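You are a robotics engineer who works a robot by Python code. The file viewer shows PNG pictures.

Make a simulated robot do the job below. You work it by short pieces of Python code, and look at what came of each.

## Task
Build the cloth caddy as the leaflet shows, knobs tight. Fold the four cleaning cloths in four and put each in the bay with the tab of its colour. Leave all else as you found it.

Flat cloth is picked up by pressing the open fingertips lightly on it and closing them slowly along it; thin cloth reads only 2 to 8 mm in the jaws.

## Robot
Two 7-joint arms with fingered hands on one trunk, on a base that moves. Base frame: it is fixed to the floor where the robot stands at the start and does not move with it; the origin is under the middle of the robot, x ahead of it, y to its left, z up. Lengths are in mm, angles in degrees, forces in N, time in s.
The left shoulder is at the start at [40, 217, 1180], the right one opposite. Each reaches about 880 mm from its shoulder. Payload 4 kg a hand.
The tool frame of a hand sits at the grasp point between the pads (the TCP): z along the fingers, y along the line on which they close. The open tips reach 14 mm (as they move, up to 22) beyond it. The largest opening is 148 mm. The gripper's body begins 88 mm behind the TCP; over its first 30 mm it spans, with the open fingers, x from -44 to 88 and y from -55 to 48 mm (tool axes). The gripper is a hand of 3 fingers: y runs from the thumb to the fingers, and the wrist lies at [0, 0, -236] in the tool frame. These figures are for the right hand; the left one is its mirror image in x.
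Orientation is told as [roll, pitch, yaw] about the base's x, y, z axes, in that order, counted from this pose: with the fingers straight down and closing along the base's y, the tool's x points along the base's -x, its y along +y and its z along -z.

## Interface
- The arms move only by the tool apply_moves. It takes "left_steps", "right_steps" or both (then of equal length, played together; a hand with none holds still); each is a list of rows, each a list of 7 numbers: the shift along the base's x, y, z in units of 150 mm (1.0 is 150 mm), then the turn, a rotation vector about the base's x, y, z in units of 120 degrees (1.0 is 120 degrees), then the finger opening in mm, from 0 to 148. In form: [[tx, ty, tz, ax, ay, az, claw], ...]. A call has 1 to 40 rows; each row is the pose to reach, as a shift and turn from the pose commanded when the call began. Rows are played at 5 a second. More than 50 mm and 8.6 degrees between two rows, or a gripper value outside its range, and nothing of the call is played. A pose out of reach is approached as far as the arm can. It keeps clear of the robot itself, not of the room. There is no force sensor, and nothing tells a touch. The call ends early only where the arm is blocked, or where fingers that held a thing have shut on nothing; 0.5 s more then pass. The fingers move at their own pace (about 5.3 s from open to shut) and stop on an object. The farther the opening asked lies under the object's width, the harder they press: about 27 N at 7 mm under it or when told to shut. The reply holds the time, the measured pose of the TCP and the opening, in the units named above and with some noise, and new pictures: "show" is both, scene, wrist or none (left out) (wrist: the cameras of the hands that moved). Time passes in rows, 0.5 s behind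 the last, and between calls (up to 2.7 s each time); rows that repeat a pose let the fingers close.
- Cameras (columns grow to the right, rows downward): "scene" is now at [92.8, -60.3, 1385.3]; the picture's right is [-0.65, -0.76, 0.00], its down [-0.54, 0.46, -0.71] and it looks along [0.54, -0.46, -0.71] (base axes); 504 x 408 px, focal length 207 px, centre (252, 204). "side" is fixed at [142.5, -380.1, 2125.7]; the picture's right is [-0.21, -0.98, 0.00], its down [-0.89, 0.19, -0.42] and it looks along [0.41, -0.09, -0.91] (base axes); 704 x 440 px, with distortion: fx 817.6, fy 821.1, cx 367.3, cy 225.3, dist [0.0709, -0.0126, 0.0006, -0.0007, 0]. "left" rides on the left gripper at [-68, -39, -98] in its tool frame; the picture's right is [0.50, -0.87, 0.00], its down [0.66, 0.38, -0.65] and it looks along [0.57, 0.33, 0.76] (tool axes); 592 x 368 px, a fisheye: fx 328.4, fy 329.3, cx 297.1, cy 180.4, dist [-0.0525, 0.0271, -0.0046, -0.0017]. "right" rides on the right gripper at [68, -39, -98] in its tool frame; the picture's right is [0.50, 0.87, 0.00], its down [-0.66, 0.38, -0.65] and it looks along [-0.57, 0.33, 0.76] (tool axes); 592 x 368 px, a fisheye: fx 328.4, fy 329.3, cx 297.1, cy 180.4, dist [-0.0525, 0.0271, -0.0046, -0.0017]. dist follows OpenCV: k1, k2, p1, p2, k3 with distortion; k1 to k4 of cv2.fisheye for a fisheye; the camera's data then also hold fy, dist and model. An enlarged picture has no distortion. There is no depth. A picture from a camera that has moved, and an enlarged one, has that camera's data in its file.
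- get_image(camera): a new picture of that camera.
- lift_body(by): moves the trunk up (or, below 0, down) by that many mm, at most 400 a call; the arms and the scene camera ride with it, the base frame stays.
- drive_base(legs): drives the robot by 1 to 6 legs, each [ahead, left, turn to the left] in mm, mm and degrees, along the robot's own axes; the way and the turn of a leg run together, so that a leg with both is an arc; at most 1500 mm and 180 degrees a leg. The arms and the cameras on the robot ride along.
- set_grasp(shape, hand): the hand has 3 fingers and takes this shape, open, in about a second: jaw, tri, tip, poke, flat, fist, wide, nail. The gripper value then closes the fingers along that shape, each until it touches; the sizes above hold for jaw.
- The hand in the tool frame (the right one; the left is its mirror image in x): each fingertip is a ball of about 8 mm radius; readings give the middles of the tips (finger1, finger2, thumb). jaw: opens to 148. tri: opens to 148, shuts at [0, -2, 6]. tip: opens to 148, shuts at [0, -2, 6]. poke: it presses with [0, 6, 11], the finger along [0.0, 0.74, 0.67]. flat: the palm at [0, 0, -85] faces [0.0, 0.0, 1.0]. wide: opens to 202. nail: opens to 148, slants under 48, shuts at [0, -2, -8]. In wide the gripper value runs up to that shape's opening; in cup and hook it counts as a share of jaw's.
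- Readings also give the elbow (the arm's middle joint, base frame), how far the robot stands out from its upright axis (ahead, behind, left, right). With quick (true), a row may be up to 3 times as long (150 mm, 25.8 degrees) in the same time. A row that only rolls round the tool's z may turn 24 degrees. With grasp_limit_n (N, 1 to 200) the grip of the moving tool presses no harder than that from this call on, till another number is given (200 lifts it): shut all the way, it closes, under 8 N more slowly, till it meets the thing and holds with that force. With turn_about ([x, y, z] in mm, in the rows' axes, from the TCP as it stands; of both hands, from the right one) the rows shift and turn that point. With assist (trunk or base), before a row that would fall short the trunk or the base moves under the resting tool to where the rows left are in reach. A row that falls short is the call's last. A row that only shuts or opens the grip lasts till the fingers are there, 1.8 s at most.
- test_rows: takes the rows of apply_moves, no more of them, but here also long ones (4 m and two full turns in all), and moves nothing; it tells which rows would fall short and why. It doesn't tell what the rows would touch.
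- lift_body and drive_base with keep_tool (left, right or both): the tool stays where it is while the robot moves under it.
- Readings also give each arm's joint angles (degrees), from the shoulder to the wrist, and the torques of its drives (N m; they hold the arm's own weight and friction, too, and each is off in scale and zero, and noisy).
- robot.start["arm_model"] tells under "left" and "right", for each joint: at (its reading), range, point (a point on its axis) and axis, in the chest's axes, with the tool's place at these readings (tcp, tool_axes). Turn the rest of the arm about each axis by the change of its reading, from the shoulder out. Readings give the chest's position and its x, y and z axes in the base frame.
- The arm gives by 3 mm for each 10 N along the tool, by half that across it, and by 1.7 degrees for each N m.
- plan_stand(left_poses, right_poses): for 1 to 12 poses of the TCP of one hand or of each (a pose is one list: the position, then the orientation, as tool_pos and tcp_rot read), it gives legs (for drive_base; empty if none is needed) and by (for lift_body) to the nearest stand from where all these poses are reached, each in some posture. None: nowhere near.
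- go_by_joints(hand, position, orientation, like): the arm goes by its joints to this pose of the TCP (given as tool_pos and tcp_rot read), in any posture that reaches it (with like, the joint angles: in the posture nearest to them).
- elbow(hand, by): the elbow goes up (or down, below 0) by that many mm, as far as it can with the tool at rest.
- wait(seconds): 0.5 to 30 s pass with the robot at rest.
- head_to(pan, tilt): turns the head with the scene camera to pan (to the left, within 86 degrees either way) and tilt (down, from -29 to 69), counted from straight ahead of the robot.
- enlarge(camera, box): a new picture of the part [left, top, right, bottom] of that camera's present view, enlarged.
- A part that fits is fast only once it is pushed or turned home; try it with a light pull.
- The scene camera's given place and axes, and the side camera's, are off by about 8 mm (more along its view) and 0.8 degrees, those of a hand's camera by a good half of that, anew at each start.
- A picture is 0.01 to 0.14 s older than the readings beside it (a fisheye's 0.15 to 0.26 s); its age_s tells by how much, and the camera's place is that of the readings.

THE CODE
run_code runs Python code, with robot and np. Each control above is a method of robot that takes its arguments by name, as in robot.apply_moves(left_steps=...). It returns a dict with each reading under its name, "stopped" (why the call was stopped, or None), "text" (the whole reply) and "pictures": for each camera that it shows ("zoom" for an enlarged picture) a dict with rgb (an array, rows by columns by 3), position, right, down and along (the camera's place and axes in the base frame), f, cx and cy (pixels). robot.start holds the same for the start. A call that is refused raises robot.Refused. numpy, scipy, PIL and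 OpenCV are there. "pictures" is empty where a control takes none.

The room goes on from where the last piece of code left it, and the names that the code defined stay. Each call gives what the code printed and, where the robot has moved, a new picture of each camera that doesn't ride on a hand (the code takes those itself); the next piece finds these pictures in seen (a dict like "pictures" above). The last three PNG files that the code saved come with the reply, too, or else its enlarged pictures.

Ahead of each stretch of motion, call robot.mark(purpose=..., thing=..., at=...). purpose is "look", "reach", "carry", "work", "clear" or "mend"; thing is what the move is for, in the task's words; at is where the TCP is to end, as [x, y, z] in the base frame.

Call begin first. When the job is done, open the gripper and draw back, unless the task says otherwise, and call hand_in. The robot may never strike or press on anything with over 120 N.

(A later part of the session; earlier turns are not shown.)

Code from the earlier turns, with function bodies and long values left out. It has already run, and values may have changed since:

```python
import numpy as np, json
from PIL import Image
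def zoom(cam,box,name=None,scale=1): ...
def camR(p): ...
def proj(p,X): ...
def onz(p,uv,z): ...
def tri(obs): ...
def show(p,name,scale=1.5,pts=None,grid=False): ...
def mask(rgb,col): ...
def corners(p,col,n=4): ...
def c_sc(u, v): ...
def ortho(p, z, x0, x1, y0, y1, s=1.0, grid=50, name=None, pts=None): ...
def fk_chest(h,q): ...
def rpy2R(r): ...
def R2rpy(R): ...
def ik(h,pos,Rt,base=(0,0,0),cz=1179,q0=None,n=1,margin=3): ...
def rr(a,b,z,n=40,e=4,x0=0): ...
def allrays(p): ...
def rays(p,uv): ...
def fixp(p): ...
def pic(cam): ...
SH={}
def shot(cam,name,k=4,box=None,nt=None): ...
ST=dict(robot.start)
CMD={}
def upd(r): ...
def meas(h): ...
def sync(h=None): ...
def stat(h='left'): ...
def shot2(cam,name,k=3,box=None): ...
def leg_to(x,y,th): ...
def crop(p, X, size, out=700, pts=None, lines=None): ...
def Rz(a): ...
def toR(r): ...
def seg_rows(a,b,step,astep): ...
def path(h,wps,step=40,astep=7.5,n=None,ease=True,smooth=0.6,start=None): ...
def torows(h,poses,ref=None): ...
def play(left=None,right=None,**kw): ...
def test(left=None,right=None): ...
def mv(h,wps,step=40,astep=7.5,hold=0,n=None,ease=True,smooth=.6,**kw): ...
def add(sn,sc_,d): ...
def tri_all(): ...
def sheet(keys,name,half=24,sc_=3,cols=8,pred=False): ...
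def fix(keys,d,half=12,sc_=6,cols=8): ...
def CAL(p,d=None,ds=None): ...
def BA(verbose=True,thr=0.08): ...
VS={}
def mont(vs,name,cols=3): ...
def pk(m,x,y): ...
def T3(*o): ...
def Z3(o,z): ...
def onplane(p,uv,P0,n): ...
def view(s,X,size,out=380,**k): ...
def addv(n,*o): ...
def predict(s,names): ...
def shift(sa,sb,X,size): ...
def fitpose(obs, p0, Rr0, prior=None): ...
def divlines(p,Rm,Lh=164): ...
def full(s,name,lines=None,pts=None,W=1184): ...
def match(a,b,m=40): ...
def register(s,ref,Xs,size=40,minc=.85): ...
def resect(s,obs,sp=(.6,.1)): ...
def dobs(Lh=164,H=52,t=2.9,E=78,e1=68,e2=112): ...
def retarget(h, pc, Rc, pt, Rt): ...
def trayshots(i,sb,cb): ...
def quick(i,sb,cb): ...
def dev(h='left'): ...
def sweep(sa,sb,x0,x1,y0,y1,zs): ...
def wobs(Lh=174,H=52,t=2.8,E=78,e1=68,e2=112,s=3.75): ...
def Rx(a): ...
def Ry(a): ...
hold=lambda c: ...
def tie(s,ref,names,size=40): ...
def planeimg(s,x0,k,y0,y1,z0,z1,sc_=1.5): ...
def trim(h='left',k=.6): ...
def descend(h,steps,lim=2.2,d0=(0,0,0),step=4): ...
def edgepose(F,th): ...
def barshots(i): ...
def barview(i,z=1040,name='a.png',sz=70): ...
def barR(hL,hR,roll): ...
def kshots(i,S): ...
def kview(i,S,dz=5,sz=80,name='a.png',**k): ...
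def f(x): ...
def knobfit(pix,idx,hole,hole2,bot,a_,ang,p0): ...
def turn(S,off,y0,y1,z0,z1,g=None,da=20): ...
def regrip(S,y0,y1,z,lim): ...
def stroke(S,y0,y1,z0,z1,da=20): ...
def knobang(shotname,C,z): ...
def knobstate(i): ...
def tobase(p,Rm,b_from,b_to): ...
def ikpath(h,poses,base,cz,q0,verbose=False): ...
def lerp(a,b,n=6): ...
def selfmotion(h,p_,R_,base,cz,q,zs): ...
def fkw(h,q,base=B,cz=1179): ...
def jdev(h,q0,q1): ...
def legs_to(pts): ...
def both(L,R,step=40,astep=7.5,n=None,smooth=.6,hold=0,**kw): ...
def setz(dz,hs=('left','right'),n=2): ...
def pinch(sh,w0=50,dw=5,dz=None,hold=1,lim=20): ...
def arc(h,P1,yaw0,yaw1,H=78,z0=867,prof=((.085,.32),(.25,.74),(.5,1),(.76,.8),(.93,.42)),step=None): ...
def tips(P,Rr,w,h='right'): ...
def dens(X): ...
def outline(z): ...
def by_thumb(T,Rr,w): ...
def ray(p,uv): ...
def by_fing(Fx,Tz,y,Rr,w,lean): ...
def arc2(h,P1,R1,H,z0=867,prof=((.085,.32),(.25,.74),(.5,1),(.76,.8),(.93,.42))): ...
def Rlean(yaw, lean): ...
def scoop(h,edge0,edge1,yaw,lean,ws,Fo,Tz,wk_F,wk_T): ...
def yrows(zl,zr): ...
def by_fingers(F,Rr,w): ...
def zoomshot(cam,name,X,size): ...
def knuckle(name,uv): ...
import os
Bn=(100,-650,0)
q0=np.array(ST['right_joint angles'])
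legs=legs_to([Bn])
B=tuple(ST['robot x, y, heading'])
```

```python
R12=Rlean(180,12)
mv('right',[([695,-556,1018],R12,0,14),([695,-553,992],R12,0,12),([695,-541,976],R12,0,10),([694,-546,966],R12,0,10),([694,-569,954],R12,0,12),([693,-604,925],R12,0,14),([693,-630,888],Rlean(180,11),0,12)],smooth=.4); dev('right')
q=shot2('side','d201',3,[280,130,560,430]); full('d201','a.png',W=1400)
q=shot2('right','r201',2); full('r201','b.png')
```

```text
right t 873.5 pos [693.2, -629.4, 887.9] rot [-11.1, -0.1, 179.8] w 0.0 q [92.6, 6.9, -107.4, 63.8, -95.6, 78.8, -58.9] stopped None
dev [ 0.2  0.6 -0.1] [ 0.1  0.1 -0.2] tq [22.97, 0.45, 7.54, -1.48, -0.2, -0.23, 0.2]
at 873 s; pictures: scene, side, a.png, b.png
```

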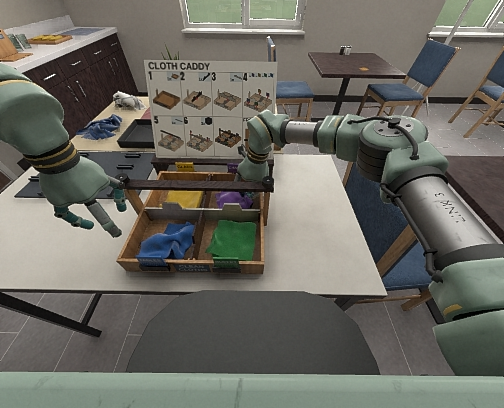

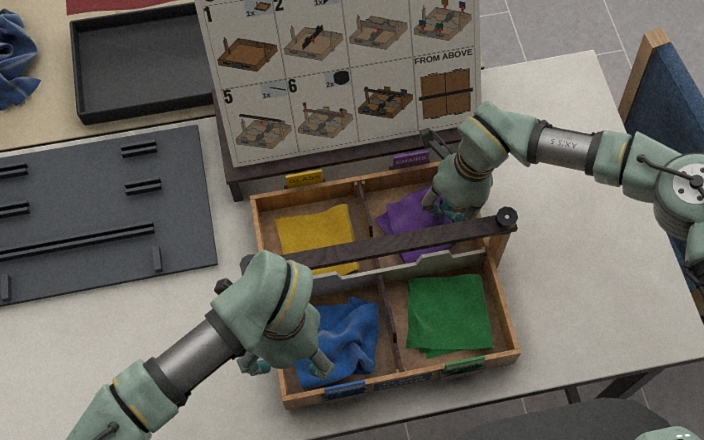

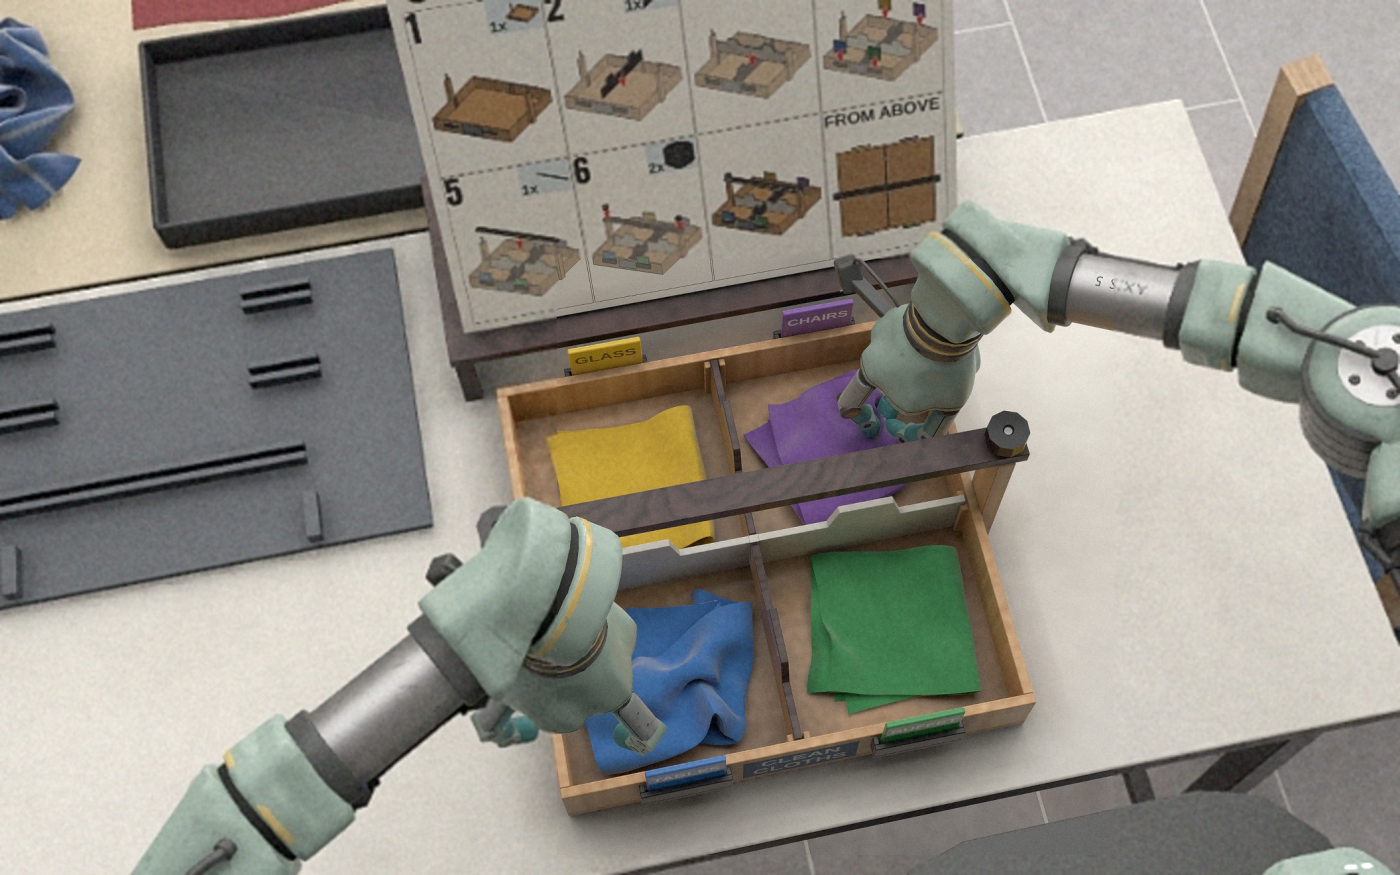

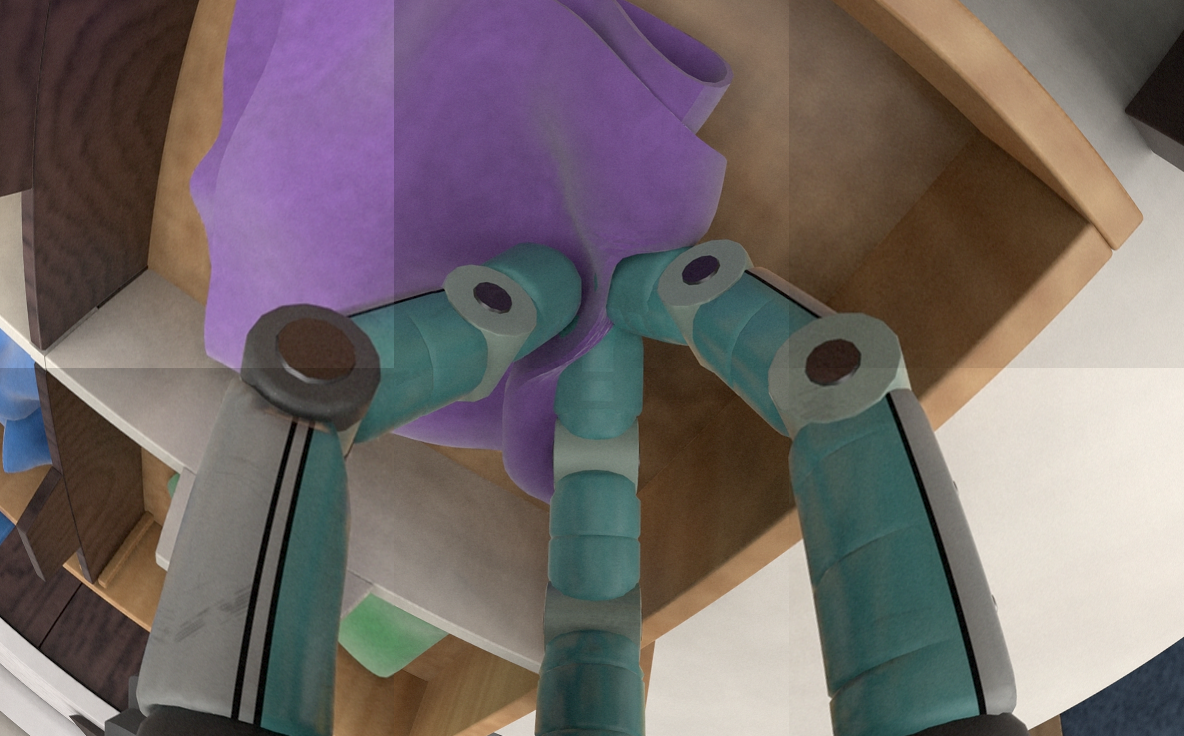

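```python
robot.mark(purpose='clear',thing='purple cloth',at=[700,-640,1075])
mv('right',[([694,-632,884],Rlean(180,7),24),([696,-632,884],Rlean(180,1),44),([698,-634,908],Rlean(180,0),46,10),([700,-640,945],Rlean(180,0),46,18),([702,-642,1000],Rlean(180,2),46,28),([700,-650,1080],Rlean(180,6),46,35)],smooth=.4); dev('right')
q=shot2('side','d202',3,[200,130,560,430]); im=ortho(CAL(SH['d202']),863,400,820,-720,-270,2.2,50,'a.png')
q=shot2('right','r202',2); full('r202','b.png')
```

```text
right t 876.6 pos [700.3, -649.0, 1079.9] rot [-5.9, -0.1, -179.9] w 45.5 q [112.2, 3.6, -109.1, 54.8, -89.9, 102.3, -74.8] stopped None
dev [ 0.3  1.  -0.1] [-0.1  0.1  0.1] tq [23.76, 1.89, 6.46, -2.09, -0.04, 0.02, 0.24]
at 877 s; pictures: scene, side, a.png, b.png
```

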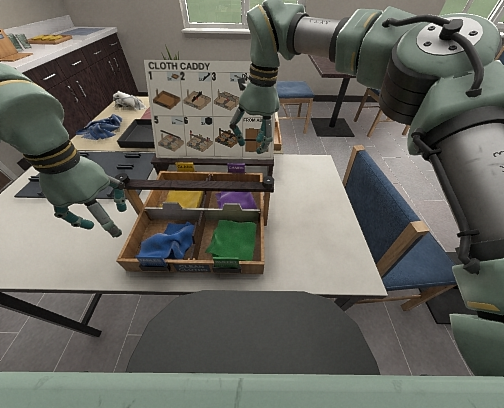

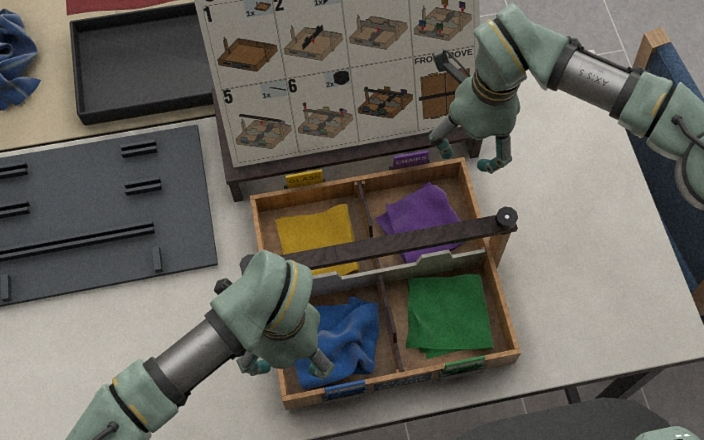

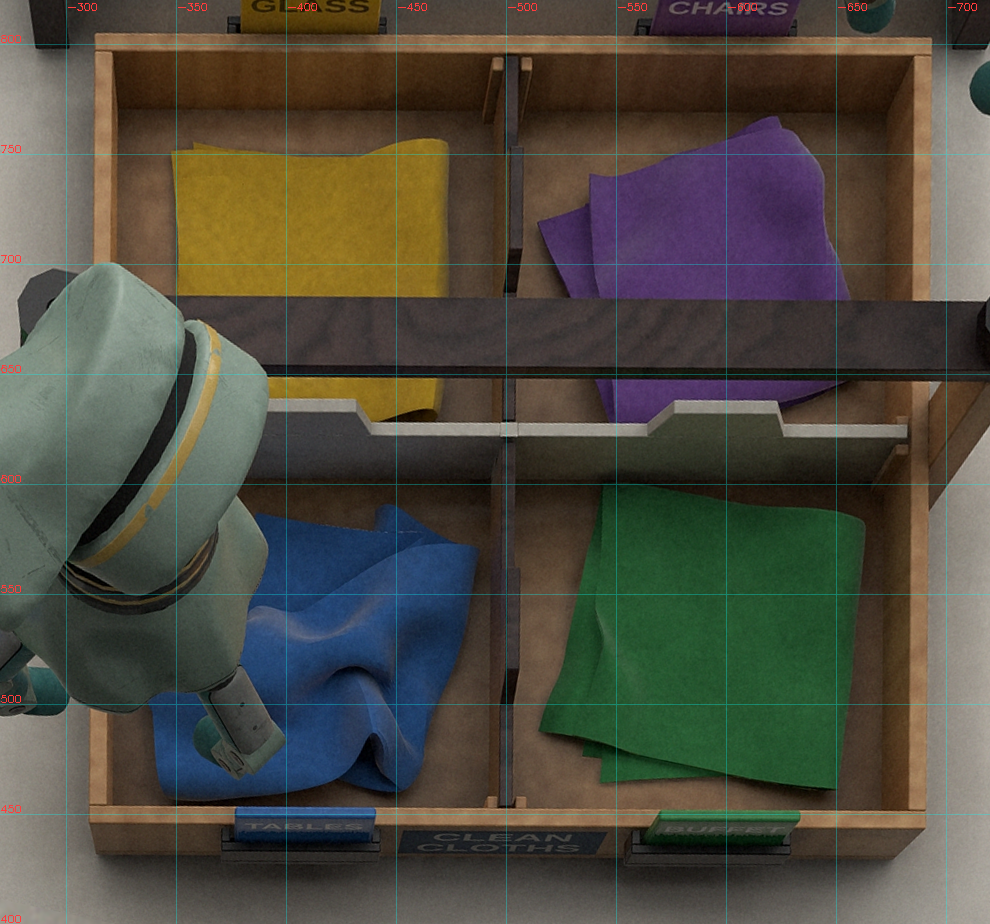

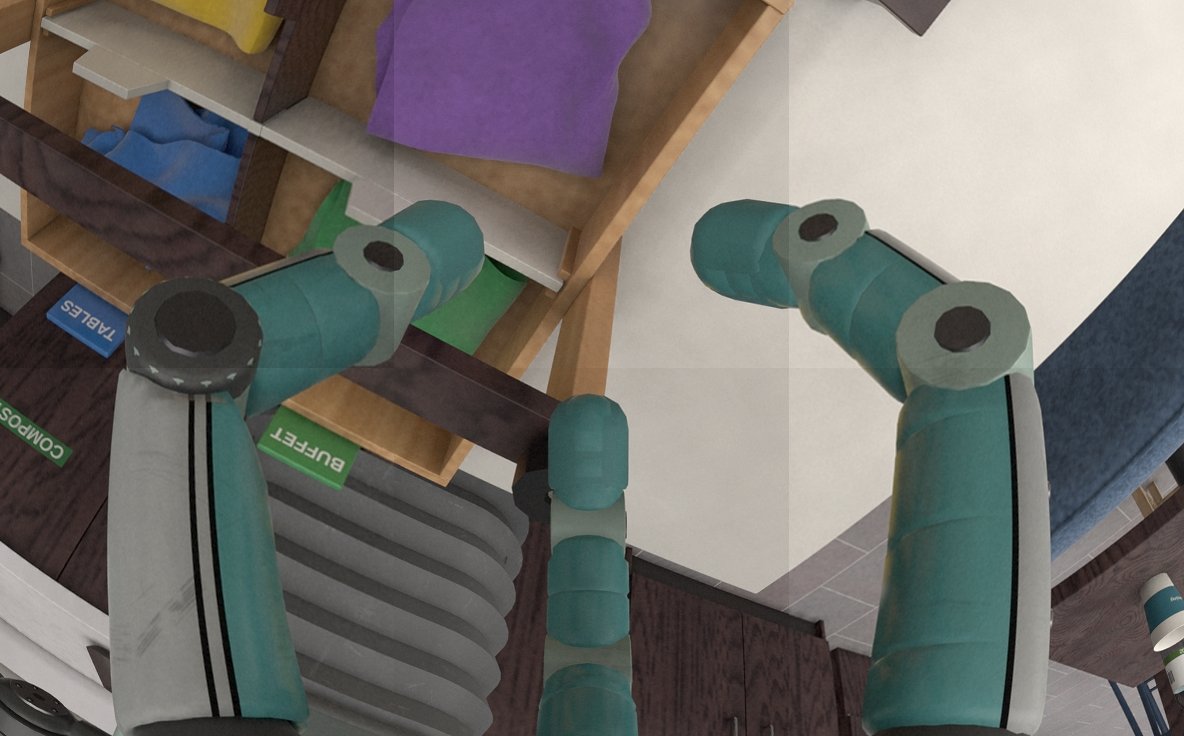

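```python
q=shot2('scene','s203',6,[125,205,205,275])
q=shot2('left','l203',2)
im=ortho(CAL(SH['d199']),868,435,605,-500,-320,5.5,25,'a.png')
im=ortho(CAL(SH['s203']),868,435,605,-500,-320,5.5,25,'b.png')
full('l203','c.png')
```

```text
at 877 s; pictures: a.png, b.png, c.png
```

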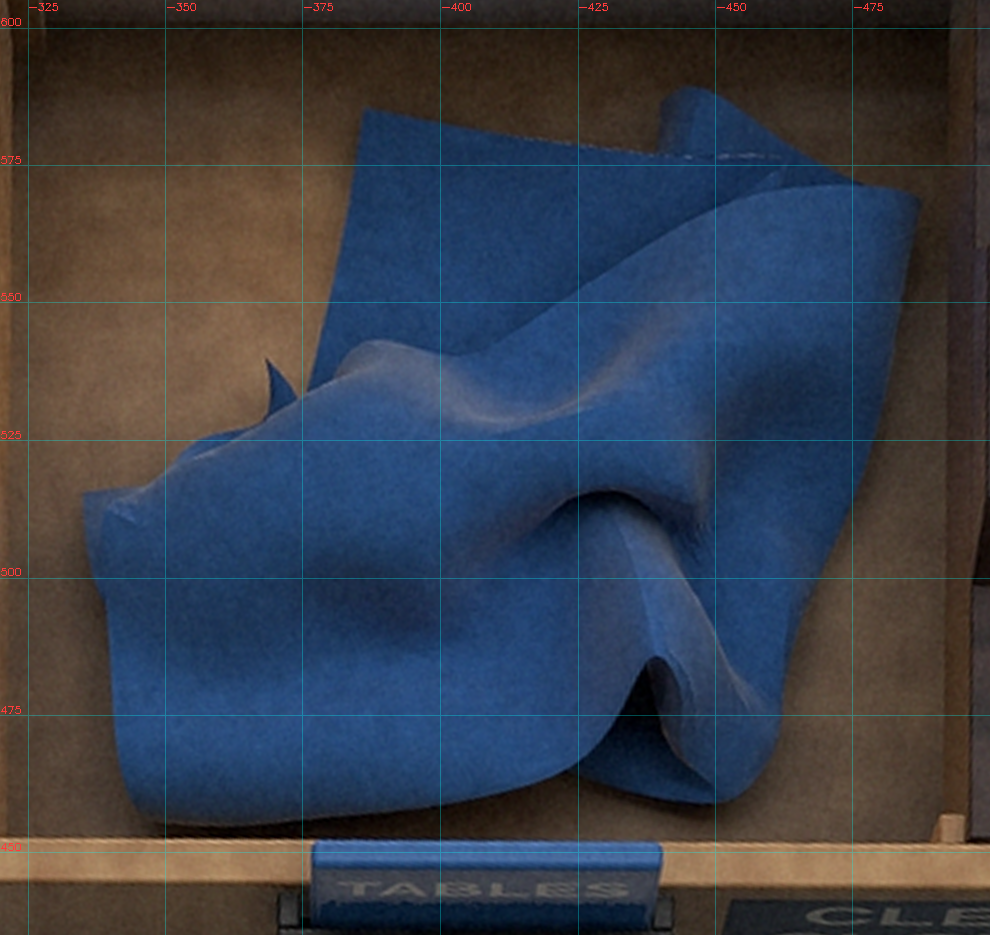

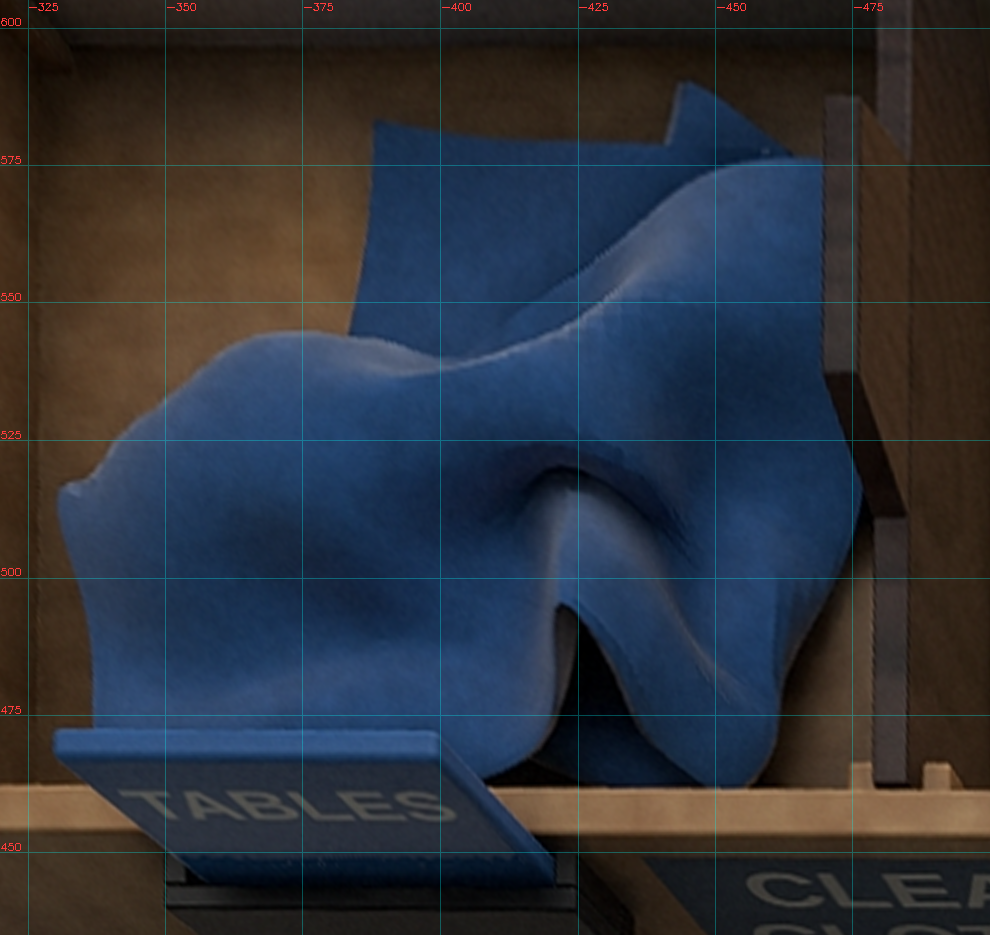

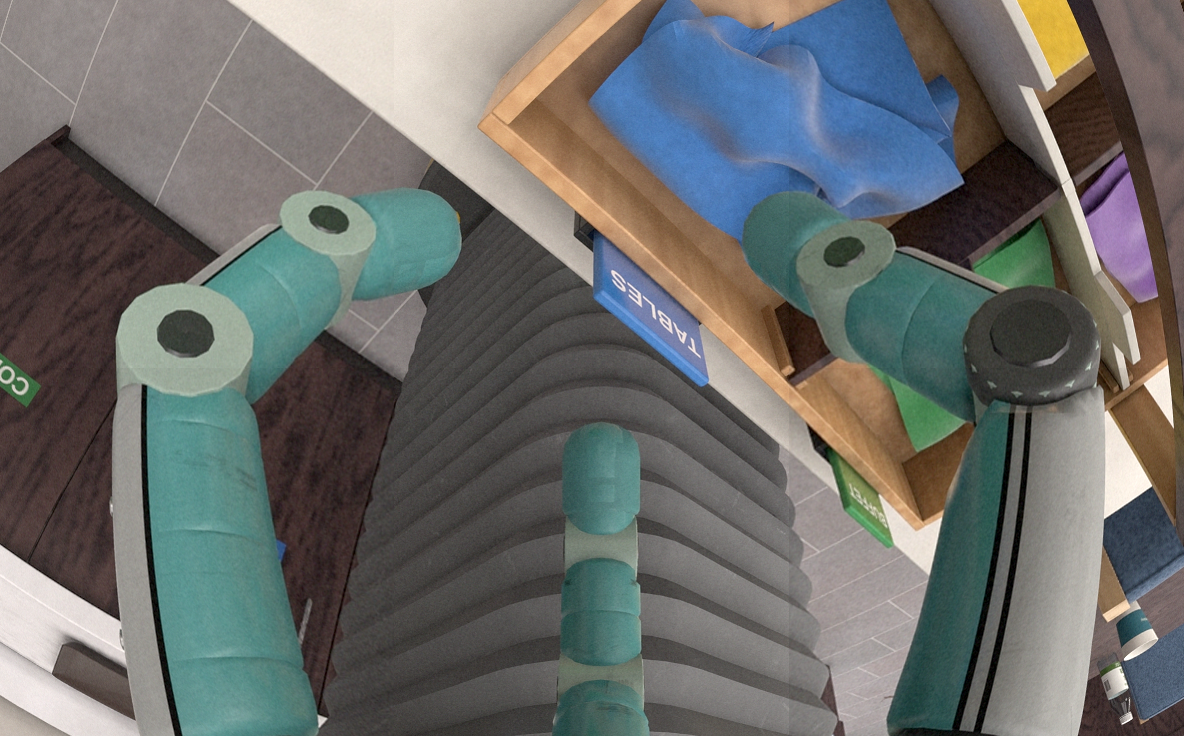

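```python
X=[520,-365,875]
vs=[view(s,X,110,out=520) for s in ['d199','s203','l203']]
mont(vs,'a.png',3)
```

```text
at 877 s; pictures: a.png
```

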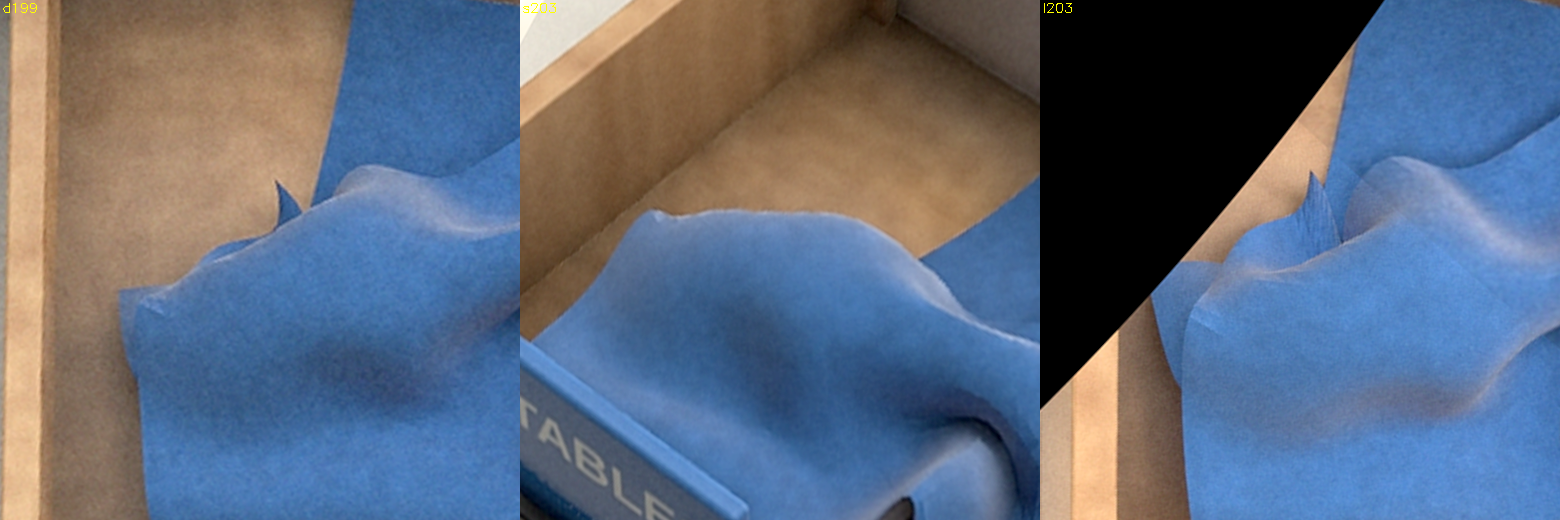

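```python
print('end',T3(('a',146,303),('a',654,213),('a',1198,310)))
print('peak',T3(('a',368,178),('a',850,218),('a',1398,178)))
print('tip',T3(('a',277,181),('a',1311,172)))
for z in (872,878,884):
    print(z,[Z3(o,z).round(0).tolist() for o in [('a',250,248),('a',750,211),('a',1290,270)]])
for nm in ['l203']:
    print(SH[nm]['position'])
# what else is there: older hand-camera pictures of the blue cloth
X=[530,-400,872]
c=[n for n in SH if n[0] in 'lr' and n[1:].isdigit() and int(n[1:])>=150]
good=[]
for n in c:
    p=CAL(SH[n]); d=np.array(X)-p['position']; 
    if d@np.array(p['along'])/np.linalg.norm(d)>.75 and np.linalg.norm(d)<420: good.append((n,np.round(p['position']).tolist()))
print(good)
```

```text
end (array([ 508.86, -340.98,  881.31]), [0.3, 1.2, 1.3])
peak (array([ 532.75, -382.  ,  890.58]), [5.9, 6.6, 4.0])
tip (array([ 538.72, -368.76,  871.07]), [0.1, 0.1])
872 [[523.0, -363.0, 872.0], [528.0, -350.0, 872.0], [518.0, -364.0, 872.0]]
878 [[522.0, -363.0, 878.0], [524.0, -353.0, 878.0], [518.0, -362.0, 878.0]]
884 [[520.0, -363.0, 884.0], [520.0, -356.0, 884.0], [518.0, -360.0, 884.0]]
[ 523.3 -285.5 1133.5]
[('l156', [438.0, -529.0, 1163.0]), ('r175', [758.0, -419.0, 991.0]), ('r176', [768.0, -492.0, 1157.0]), ('r200', [761.0, -529.0, 1147.0]), ('l203', [522.0, -285.0, 1129.0])]
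at 877 s; pictures: none, as the robot has not moved
```

```python
def handpts(P,Rr,w,h='left'):
    t=w/57; out=[]
    ch=np.array([[8+w/2,6,8],[25.8+24.2*t,-12.9-3.7*t,11],[39.1+19.1*t,-42.4-5.1*t,14],[36,-100,14]])
    for k,d in enumerate([(.866,.5),(-.866,.5),(0,-1)]):
        for a,b in zip(ch[:-1],ch[1:]):
            for s in np.linspace(0,1,6):
                c=a+(b-a)*s; out.append([d[0]*c[0],d[1]*c[0],c[1],c[2]])
    for z in (-125,-160,-200): out.append([0,0,z,52])
    out.append([(-72 if h=='left' else 72),-41,-102,20])
    out=np.array(out); return np.c_[P+out[:,:3]@Rr.T,out[:,3]]
BOX=dict(left=([433,-322,852],[779,-314,911]),front=([433,-679,852],[441,-314,911]),right=([433,-680,852],[779,-672,911]),white=([603,-671,852],[610,-322,911]),whiteear=([603,-435,852],[610,-378,930]),dark=([441,-500,852],[771,-493,911]),darkear=([480,-500,852],[545,-493,937]),tab=([424,-440,900],[438,-374,947]),bar=([593,-705,1001],[621,-288,1013]),post=([592,-314,852],[618,-296,1034]),knob=([585,-323,1013],[621,-287,1034]))
def clear(P,Rr,w,h='left'):
    H=handpts(np.array(P,float),Rr,w,h); res={}
    for n,(a,b) in BOX.items():
        d=np.linalg.norm(np.maximum(0,np.maximum(np.array(a)-H[:,:3],H[:,:3]-np.array(b))),axis=1)-H[:,3]; res[n]=round(float(d.min()),1)
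    return dict(sorted(res.items(),key=lambda x:x[1])[:3])
for yaw in (105,118):
  for tilt in (0,10,16):
    Rr=Rx(tilt)@Rlean(yaw,0)
    P=np.array([516,-359,878.])
    print(yaw,tilt,(Rr@[0,0,-1]).round(2),clear(P,Rr,42),tips(P,Rr,42).round(0).tolist())
```

```text
105 0 [0. 0. 1.] {'left': -10.5, 'white': 24.0, 'bar': 25.0} [[508.0, -387.0, 872.0], [495.0, -338.0, 872.0], [544.0, -351.0, 872.0]]
105 10 [ 0.   -0.17  0.98] {'left': -3.4, 'white': 24.6, 'bar': 25.0} [[508.0, -386.0, 867.0], [495.0, -338.0, 876.0], [544.0, -351.0, 873.0]]
105 16 [ 0.   -0.28  0.96] {'left': 0.4, 'white': 24.7, 'bar': 25.1} [[508.0, -384.0, 865.0], [495.0, -338.0, 878.0], [544.0, -350.0, 874.0]]
118 0 [0. 0. 1.] {'left': -1.9, 'front': 18.7, 'post': 21.3} [[515.0, -388.0, 872.0], [491.0, -344.0, 872.0], [542.0, -345.0, 872.0]]
118 10 [ 0.   -0.17  0.98] {'left': 4.9, 'front': 20.0, 'bar': 25.0} [[515.0, -386.0, 867.0], [491.0, -343.0, 875.0], [542.0, -345.0, 874.0]]
118 16 [ 0.   -0.28  0.96] {'left': 8.1, 'front': 20.7, 'bar': 25.1} [[515.0, -385.0, 864.0], [491.0, -343.0, 876.0], [542.0, -344.0, 876.0]]
at 877 s; pictures: none, as the robot has not moved
```

```python
Rp=Rx(7)@Rlean(120,0); Pp=np.array([517,-360,879.])
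print(clear(Pp,Rp,40),tips(Pp,Rp,40).round(0).tolist())
L=[([505,-362,985],Rx(5)@Rlean(108,0),46,25),(Pp+[0,-4,52],Rp,40,20)]
R_=[([640,-790,1110],Rlean(160,4),56,40),([440,-960,1065],Rlean(105,0),60,40)]
a=path('left',L,n=16); b=path('right',R_,n=16); test(a,b)
robot.mark(purpose='mend',thing='rumpled blue cloth: take it out to fold it again',at=Pp.tolist())
play(left=a,right=b); stat('left'); stat('right')
q=shot2('left','l204',2); full('l204','a.png',pts=[[519,-360,886],[509,-341,881],[533,-382,891]]+tips(Pp,Rp,40).tolist())
```

```text
{'left': 5.7, 'front': 20.5, 'bar': 24.0} [[517.0, -387.0, 870.0], [493.0, -345.0, 875.0], [541.0, -345.0, 875.0]]
test: every row is in reach
left fingertips at the last pose, as now bent (base frame): [[484.0, -345.0, 928.0], [517.0, -402.0, 920.0], [550.0, -345.0, 927.0]]
right fingertips at the last pose, as now bent (base frame): [[433.0, -989.0, 1059.0], [419.0, -937.0, 1059.0], [470.0, -951.0, 1059.0]]
left t 881.0 pos [517.6, -364.5, 931.3] rot [-3.4, -6.3, 120.0] w 40.2 q [95.6, 55.0, -99.3, 121.8, -128.5, 110.6, 60.5] stopped None
right t 881.0 pos [440.7, -959.2, 1065.0] rot [0.1, 0.1, 105.1] w 58.5 q [133.1, 65.9, -114.5, 131.2, -103.6, 110.8, 10.9] stopped None
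at 881 s; pictures: scene, side, a.png
```

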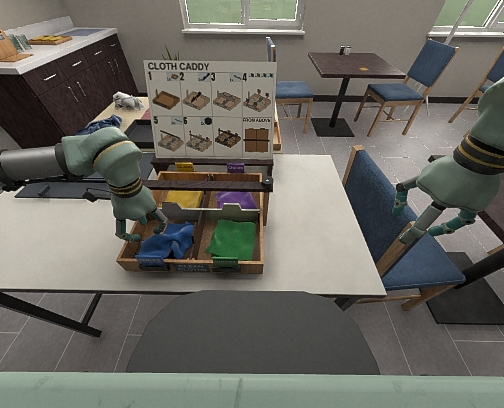

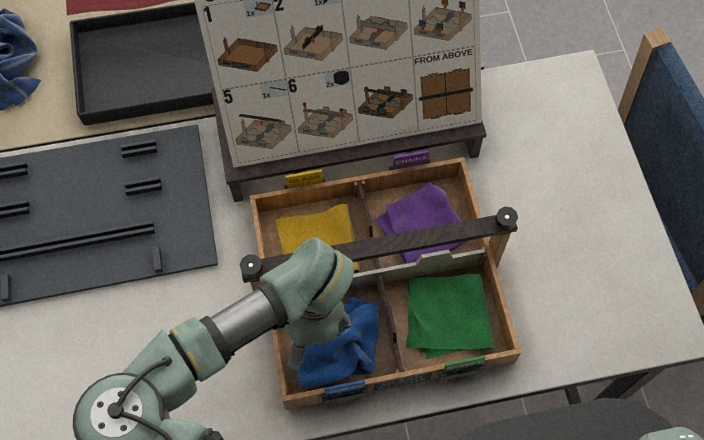

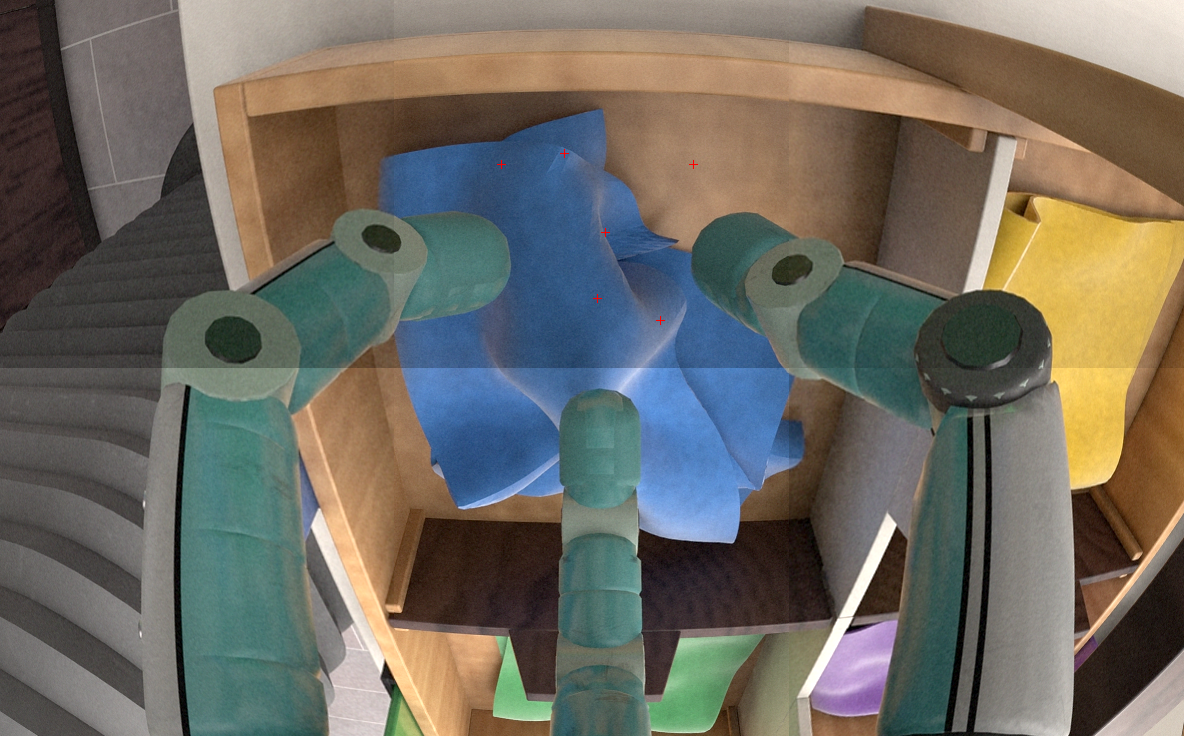

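```python
Pp=np.array([516,-359,880.])
print(clear(Pp,Rp,38))
mv('left',[(Pp+[0,-1,14],Rp,38,18),(Pp,Rp,38,8)],smooth=.4); dev('left')
rows=[[Pp+[0,0,-1*min(1,i/4)],Rp,float(w)] for i,w in enumerate([33,28,23,18,13,8,0,0])]
play(left=rows,grasp_limit_n=20); stat('left'); dev('left'); print(ST['left_fingertips'])
q=shot2('left','l205',2); full('l205','a.png')
```

```text
{'left': 5.3, 'front': 20.4, 'bar': 25.0}
left t 882.8 pos [516.4, -359.2, 880.4] rot [-3.4, -6.2, 120.1] w 38.8 q [88.7, 55.4, -100.7, 120.8, -132.7, 105.0, 63.0] stopped None
dev [ 0.4 -0.2  0.4] [ 0.1  0.2 -0.1] tq [12.44, 1.53, 5.22, 0.42, -0.14, 0.05, 0.08]
left t 885.5 pos [516.6, -359.4, 881.0] rot [-3.5, -6.3, 120.1] w 19.2 q [88.8, 55.3, -100.7, 120.8, -132.8, 105.2, 63.1] stopped None
dev [ 0.6 -0.4  2. ] [ 0.2  0.1 -0.1] tq [11.8, 0.27, 4.28, 0.69, 0.13, -0.21, 0.06]
[[-8.4, 5.1, 1.7], [9.9, 2.2, 2.0], [-0.2, -10.6, 2.9]]
at 886 s; pictures: scene, side, a.png
```

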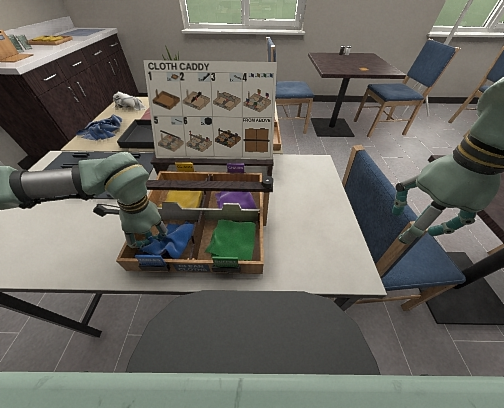

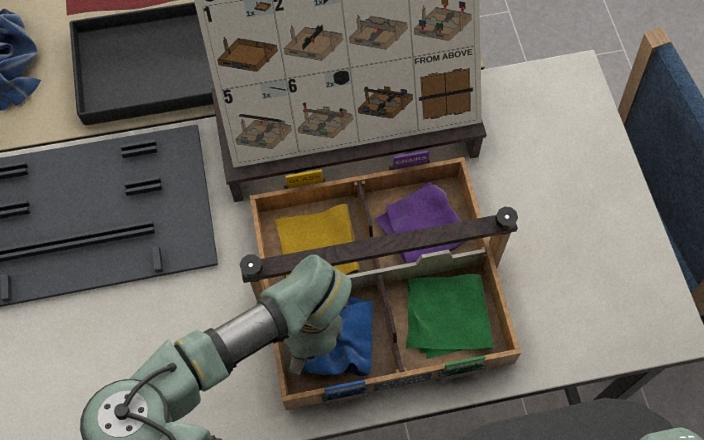

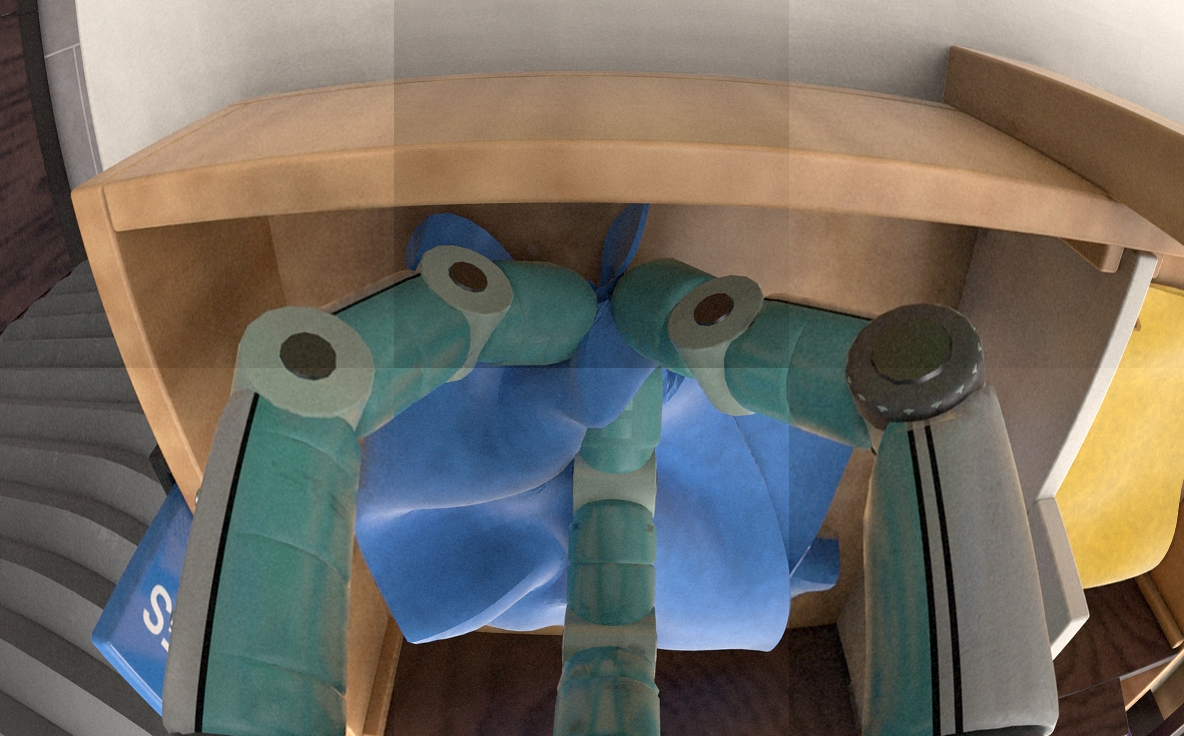

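```python
robot.mark(purpose='mend',thing='blue cloth: carry it to the free part of the table',at=[500,-385,1160])
mv('left',[([515,-372,930],Rx(5)@Rlean(118,0),0,18),([510,-392,1040],Rlean(108,0),0,28),([500,-385,1160],Rlean(98,0),0,30)])
q=shot2('left','l206',2); full('l206','a.png')
z=robot.enlarge(camera='scene',box=[60,90,220,280])
Image.fromarray(z['pictures']['zoom']['rgb']).resize((800,950),Image.LANCZOS).save('b.png')
q=shot2('right','r206',2); full('r206','c.png')
```

```text
left t 888.8 pos [500.6, -385.2, 1160.1] rot [0.1, 0.0, 97.9] w 17.0 q [125.0, 52.4, -94.0, 111.1, -108.8, 130.9, 21.8] stopped None
at 891 s; pictures: scene, side, a.png, b.png, c.png
```

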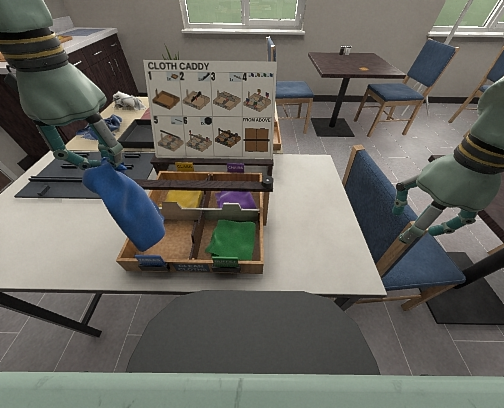

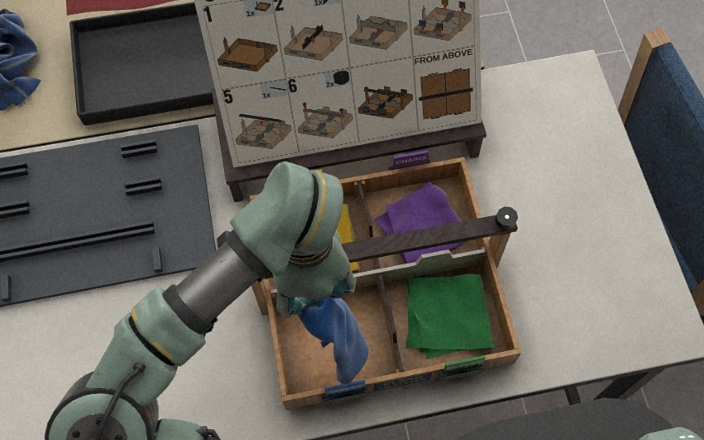

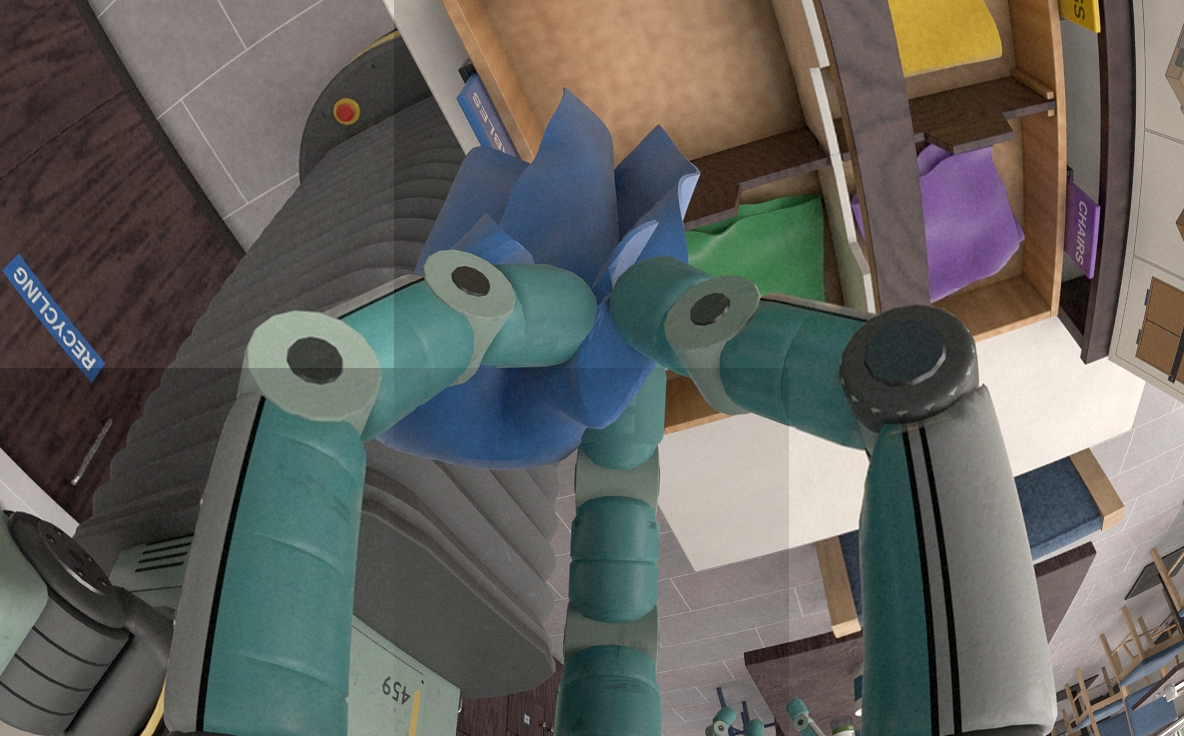

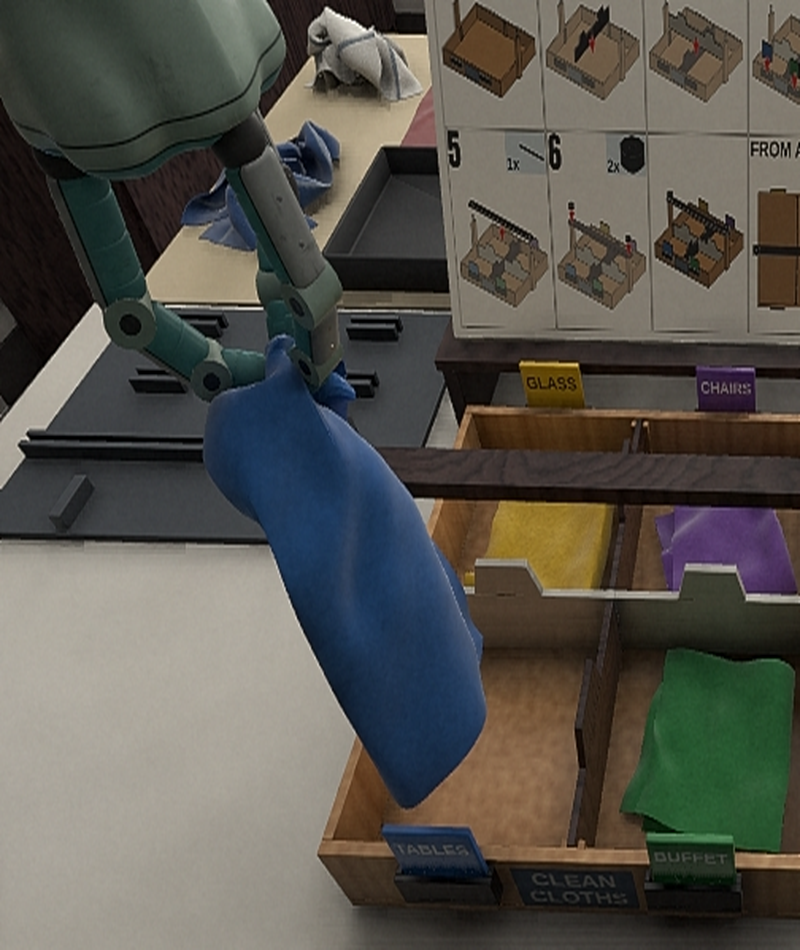

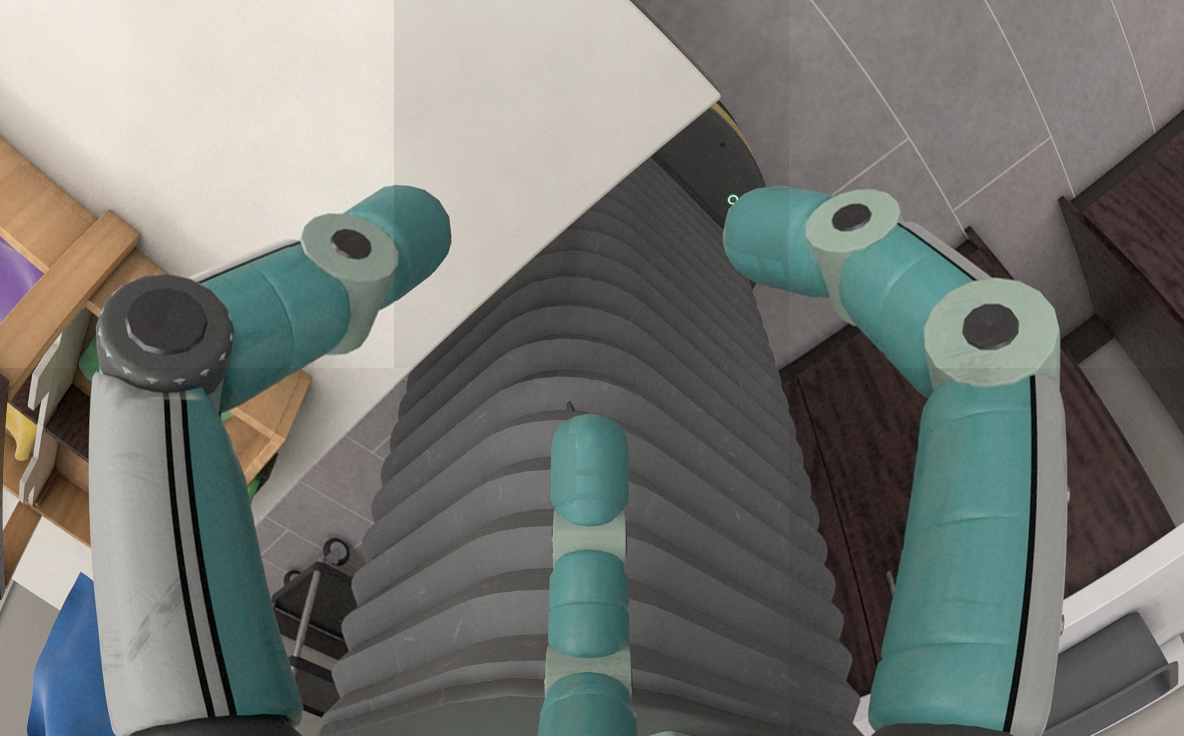

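```python
Bn=(-35,-450,0)
q0=np.array(ST['left_joint angles'])
for P,yaw,l in [([340,-31,1180],45,0),([325,-30,950],8,0),([590,-30,880],8,0),([372,-30,845],90,30),([315,-30,915],90,20),([445,-30,886],90,-22),([372,-30,842],90,40)]:
    e,qq,el=ik('left',np.array(P,float),Rlean(yaw,l),Bn,1179,q0); print(P,yaw,l,round(float(e),3),qq.round(0),el.round(0))
```

```text
[340, -31, 1180] 45 0 0.0 [ 148.   66. -121.  102. -117.  139.  -64.] [ 109.   90. 1316.]
[325, -30, 950] 8 0 0.0 [ 112.   80. -114.  120. -121.  105.  -76.] [  91.  122. 1201.]
[590, -30, 880] 8 0 0.001 [  88.   37. -104.   42. -108.   95. -106.] [ 315.  -38. 1163.]
[372, -30, 845] 90 30 0.0 [  90.   86. -119.  128. -152.   57.   45.] [  56.  129. 1165.]
[315, -30, 915] 90 20 0.0 [ 107.   94. -116.  136. -135.   83.   21.] [   9.  133. 1166.]
[445, -30, 886] 90 -22 0.0 [  92.   48. -111.   67. -113.  116.  -22.] [ 269.   21. 1180.]
[372, -30, 842] 90 40 1.495 [ -23.   64.    8.  130. -161.   70.   17.] [ -30.   95. 1021.]
at 891 s; pictures: none, as the robot has not moved
```

```python
robot.mark(purpose='mend',thing='blue cloth: draw it flat over the table edge',at=[590,-30,882])
mv('left',[([480,-235,1180],Rlean(45,0),0,30)],astep=6)
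legs=legs_to([Bn]); upd(robot.drive_base(legs=legs)); sync(); B=tuple(ST['robot x, y, heading']); print(B,ST['stopped']); CMD['left'][2]=0.
upd(robot.head_to(pan=38,tilt=50)); 
mv('left',[([325,-30,1110],Rlean(20,0),0,25),([325,-30,960],Rlean(8,0),0,25)],astep=6)
q=shot2('left','l207',2); full('l207','a.png')
z=robot.enlarge(camera='scene',box=[150,120,330,320])
Image.fromarray(z['pictures']['zoom']['rgb']).resize((810,900),Image.LANCZOS).save('b.png')
```

```text
left t 893.3 pos [480.1, -234.6, 1179.6] rot [0.4, -0.1, 45.1] w 17.0 q [147.1, 65.9, -119.0, 101.9, -118.5, 140.9, -65.0] stopped None
[[105.0, -654.0], [77.0, -613.0], [49.0, -572.0], [21.0, -532.0], [-7.0, -491.0], [-35.0, -450.0]]
(-38.0, -448.6, 0.3) None
left t 901.2 pos [324.8, -29.6, 959.9] rot [0.2, -0.1, 8.2] w 16.8 q [121.6, 79.7, -121.7, 120.3, -119.0, 105.1, -76.1] stopped None
at 902 s; pictures: scene, side, a.png, b.png
```

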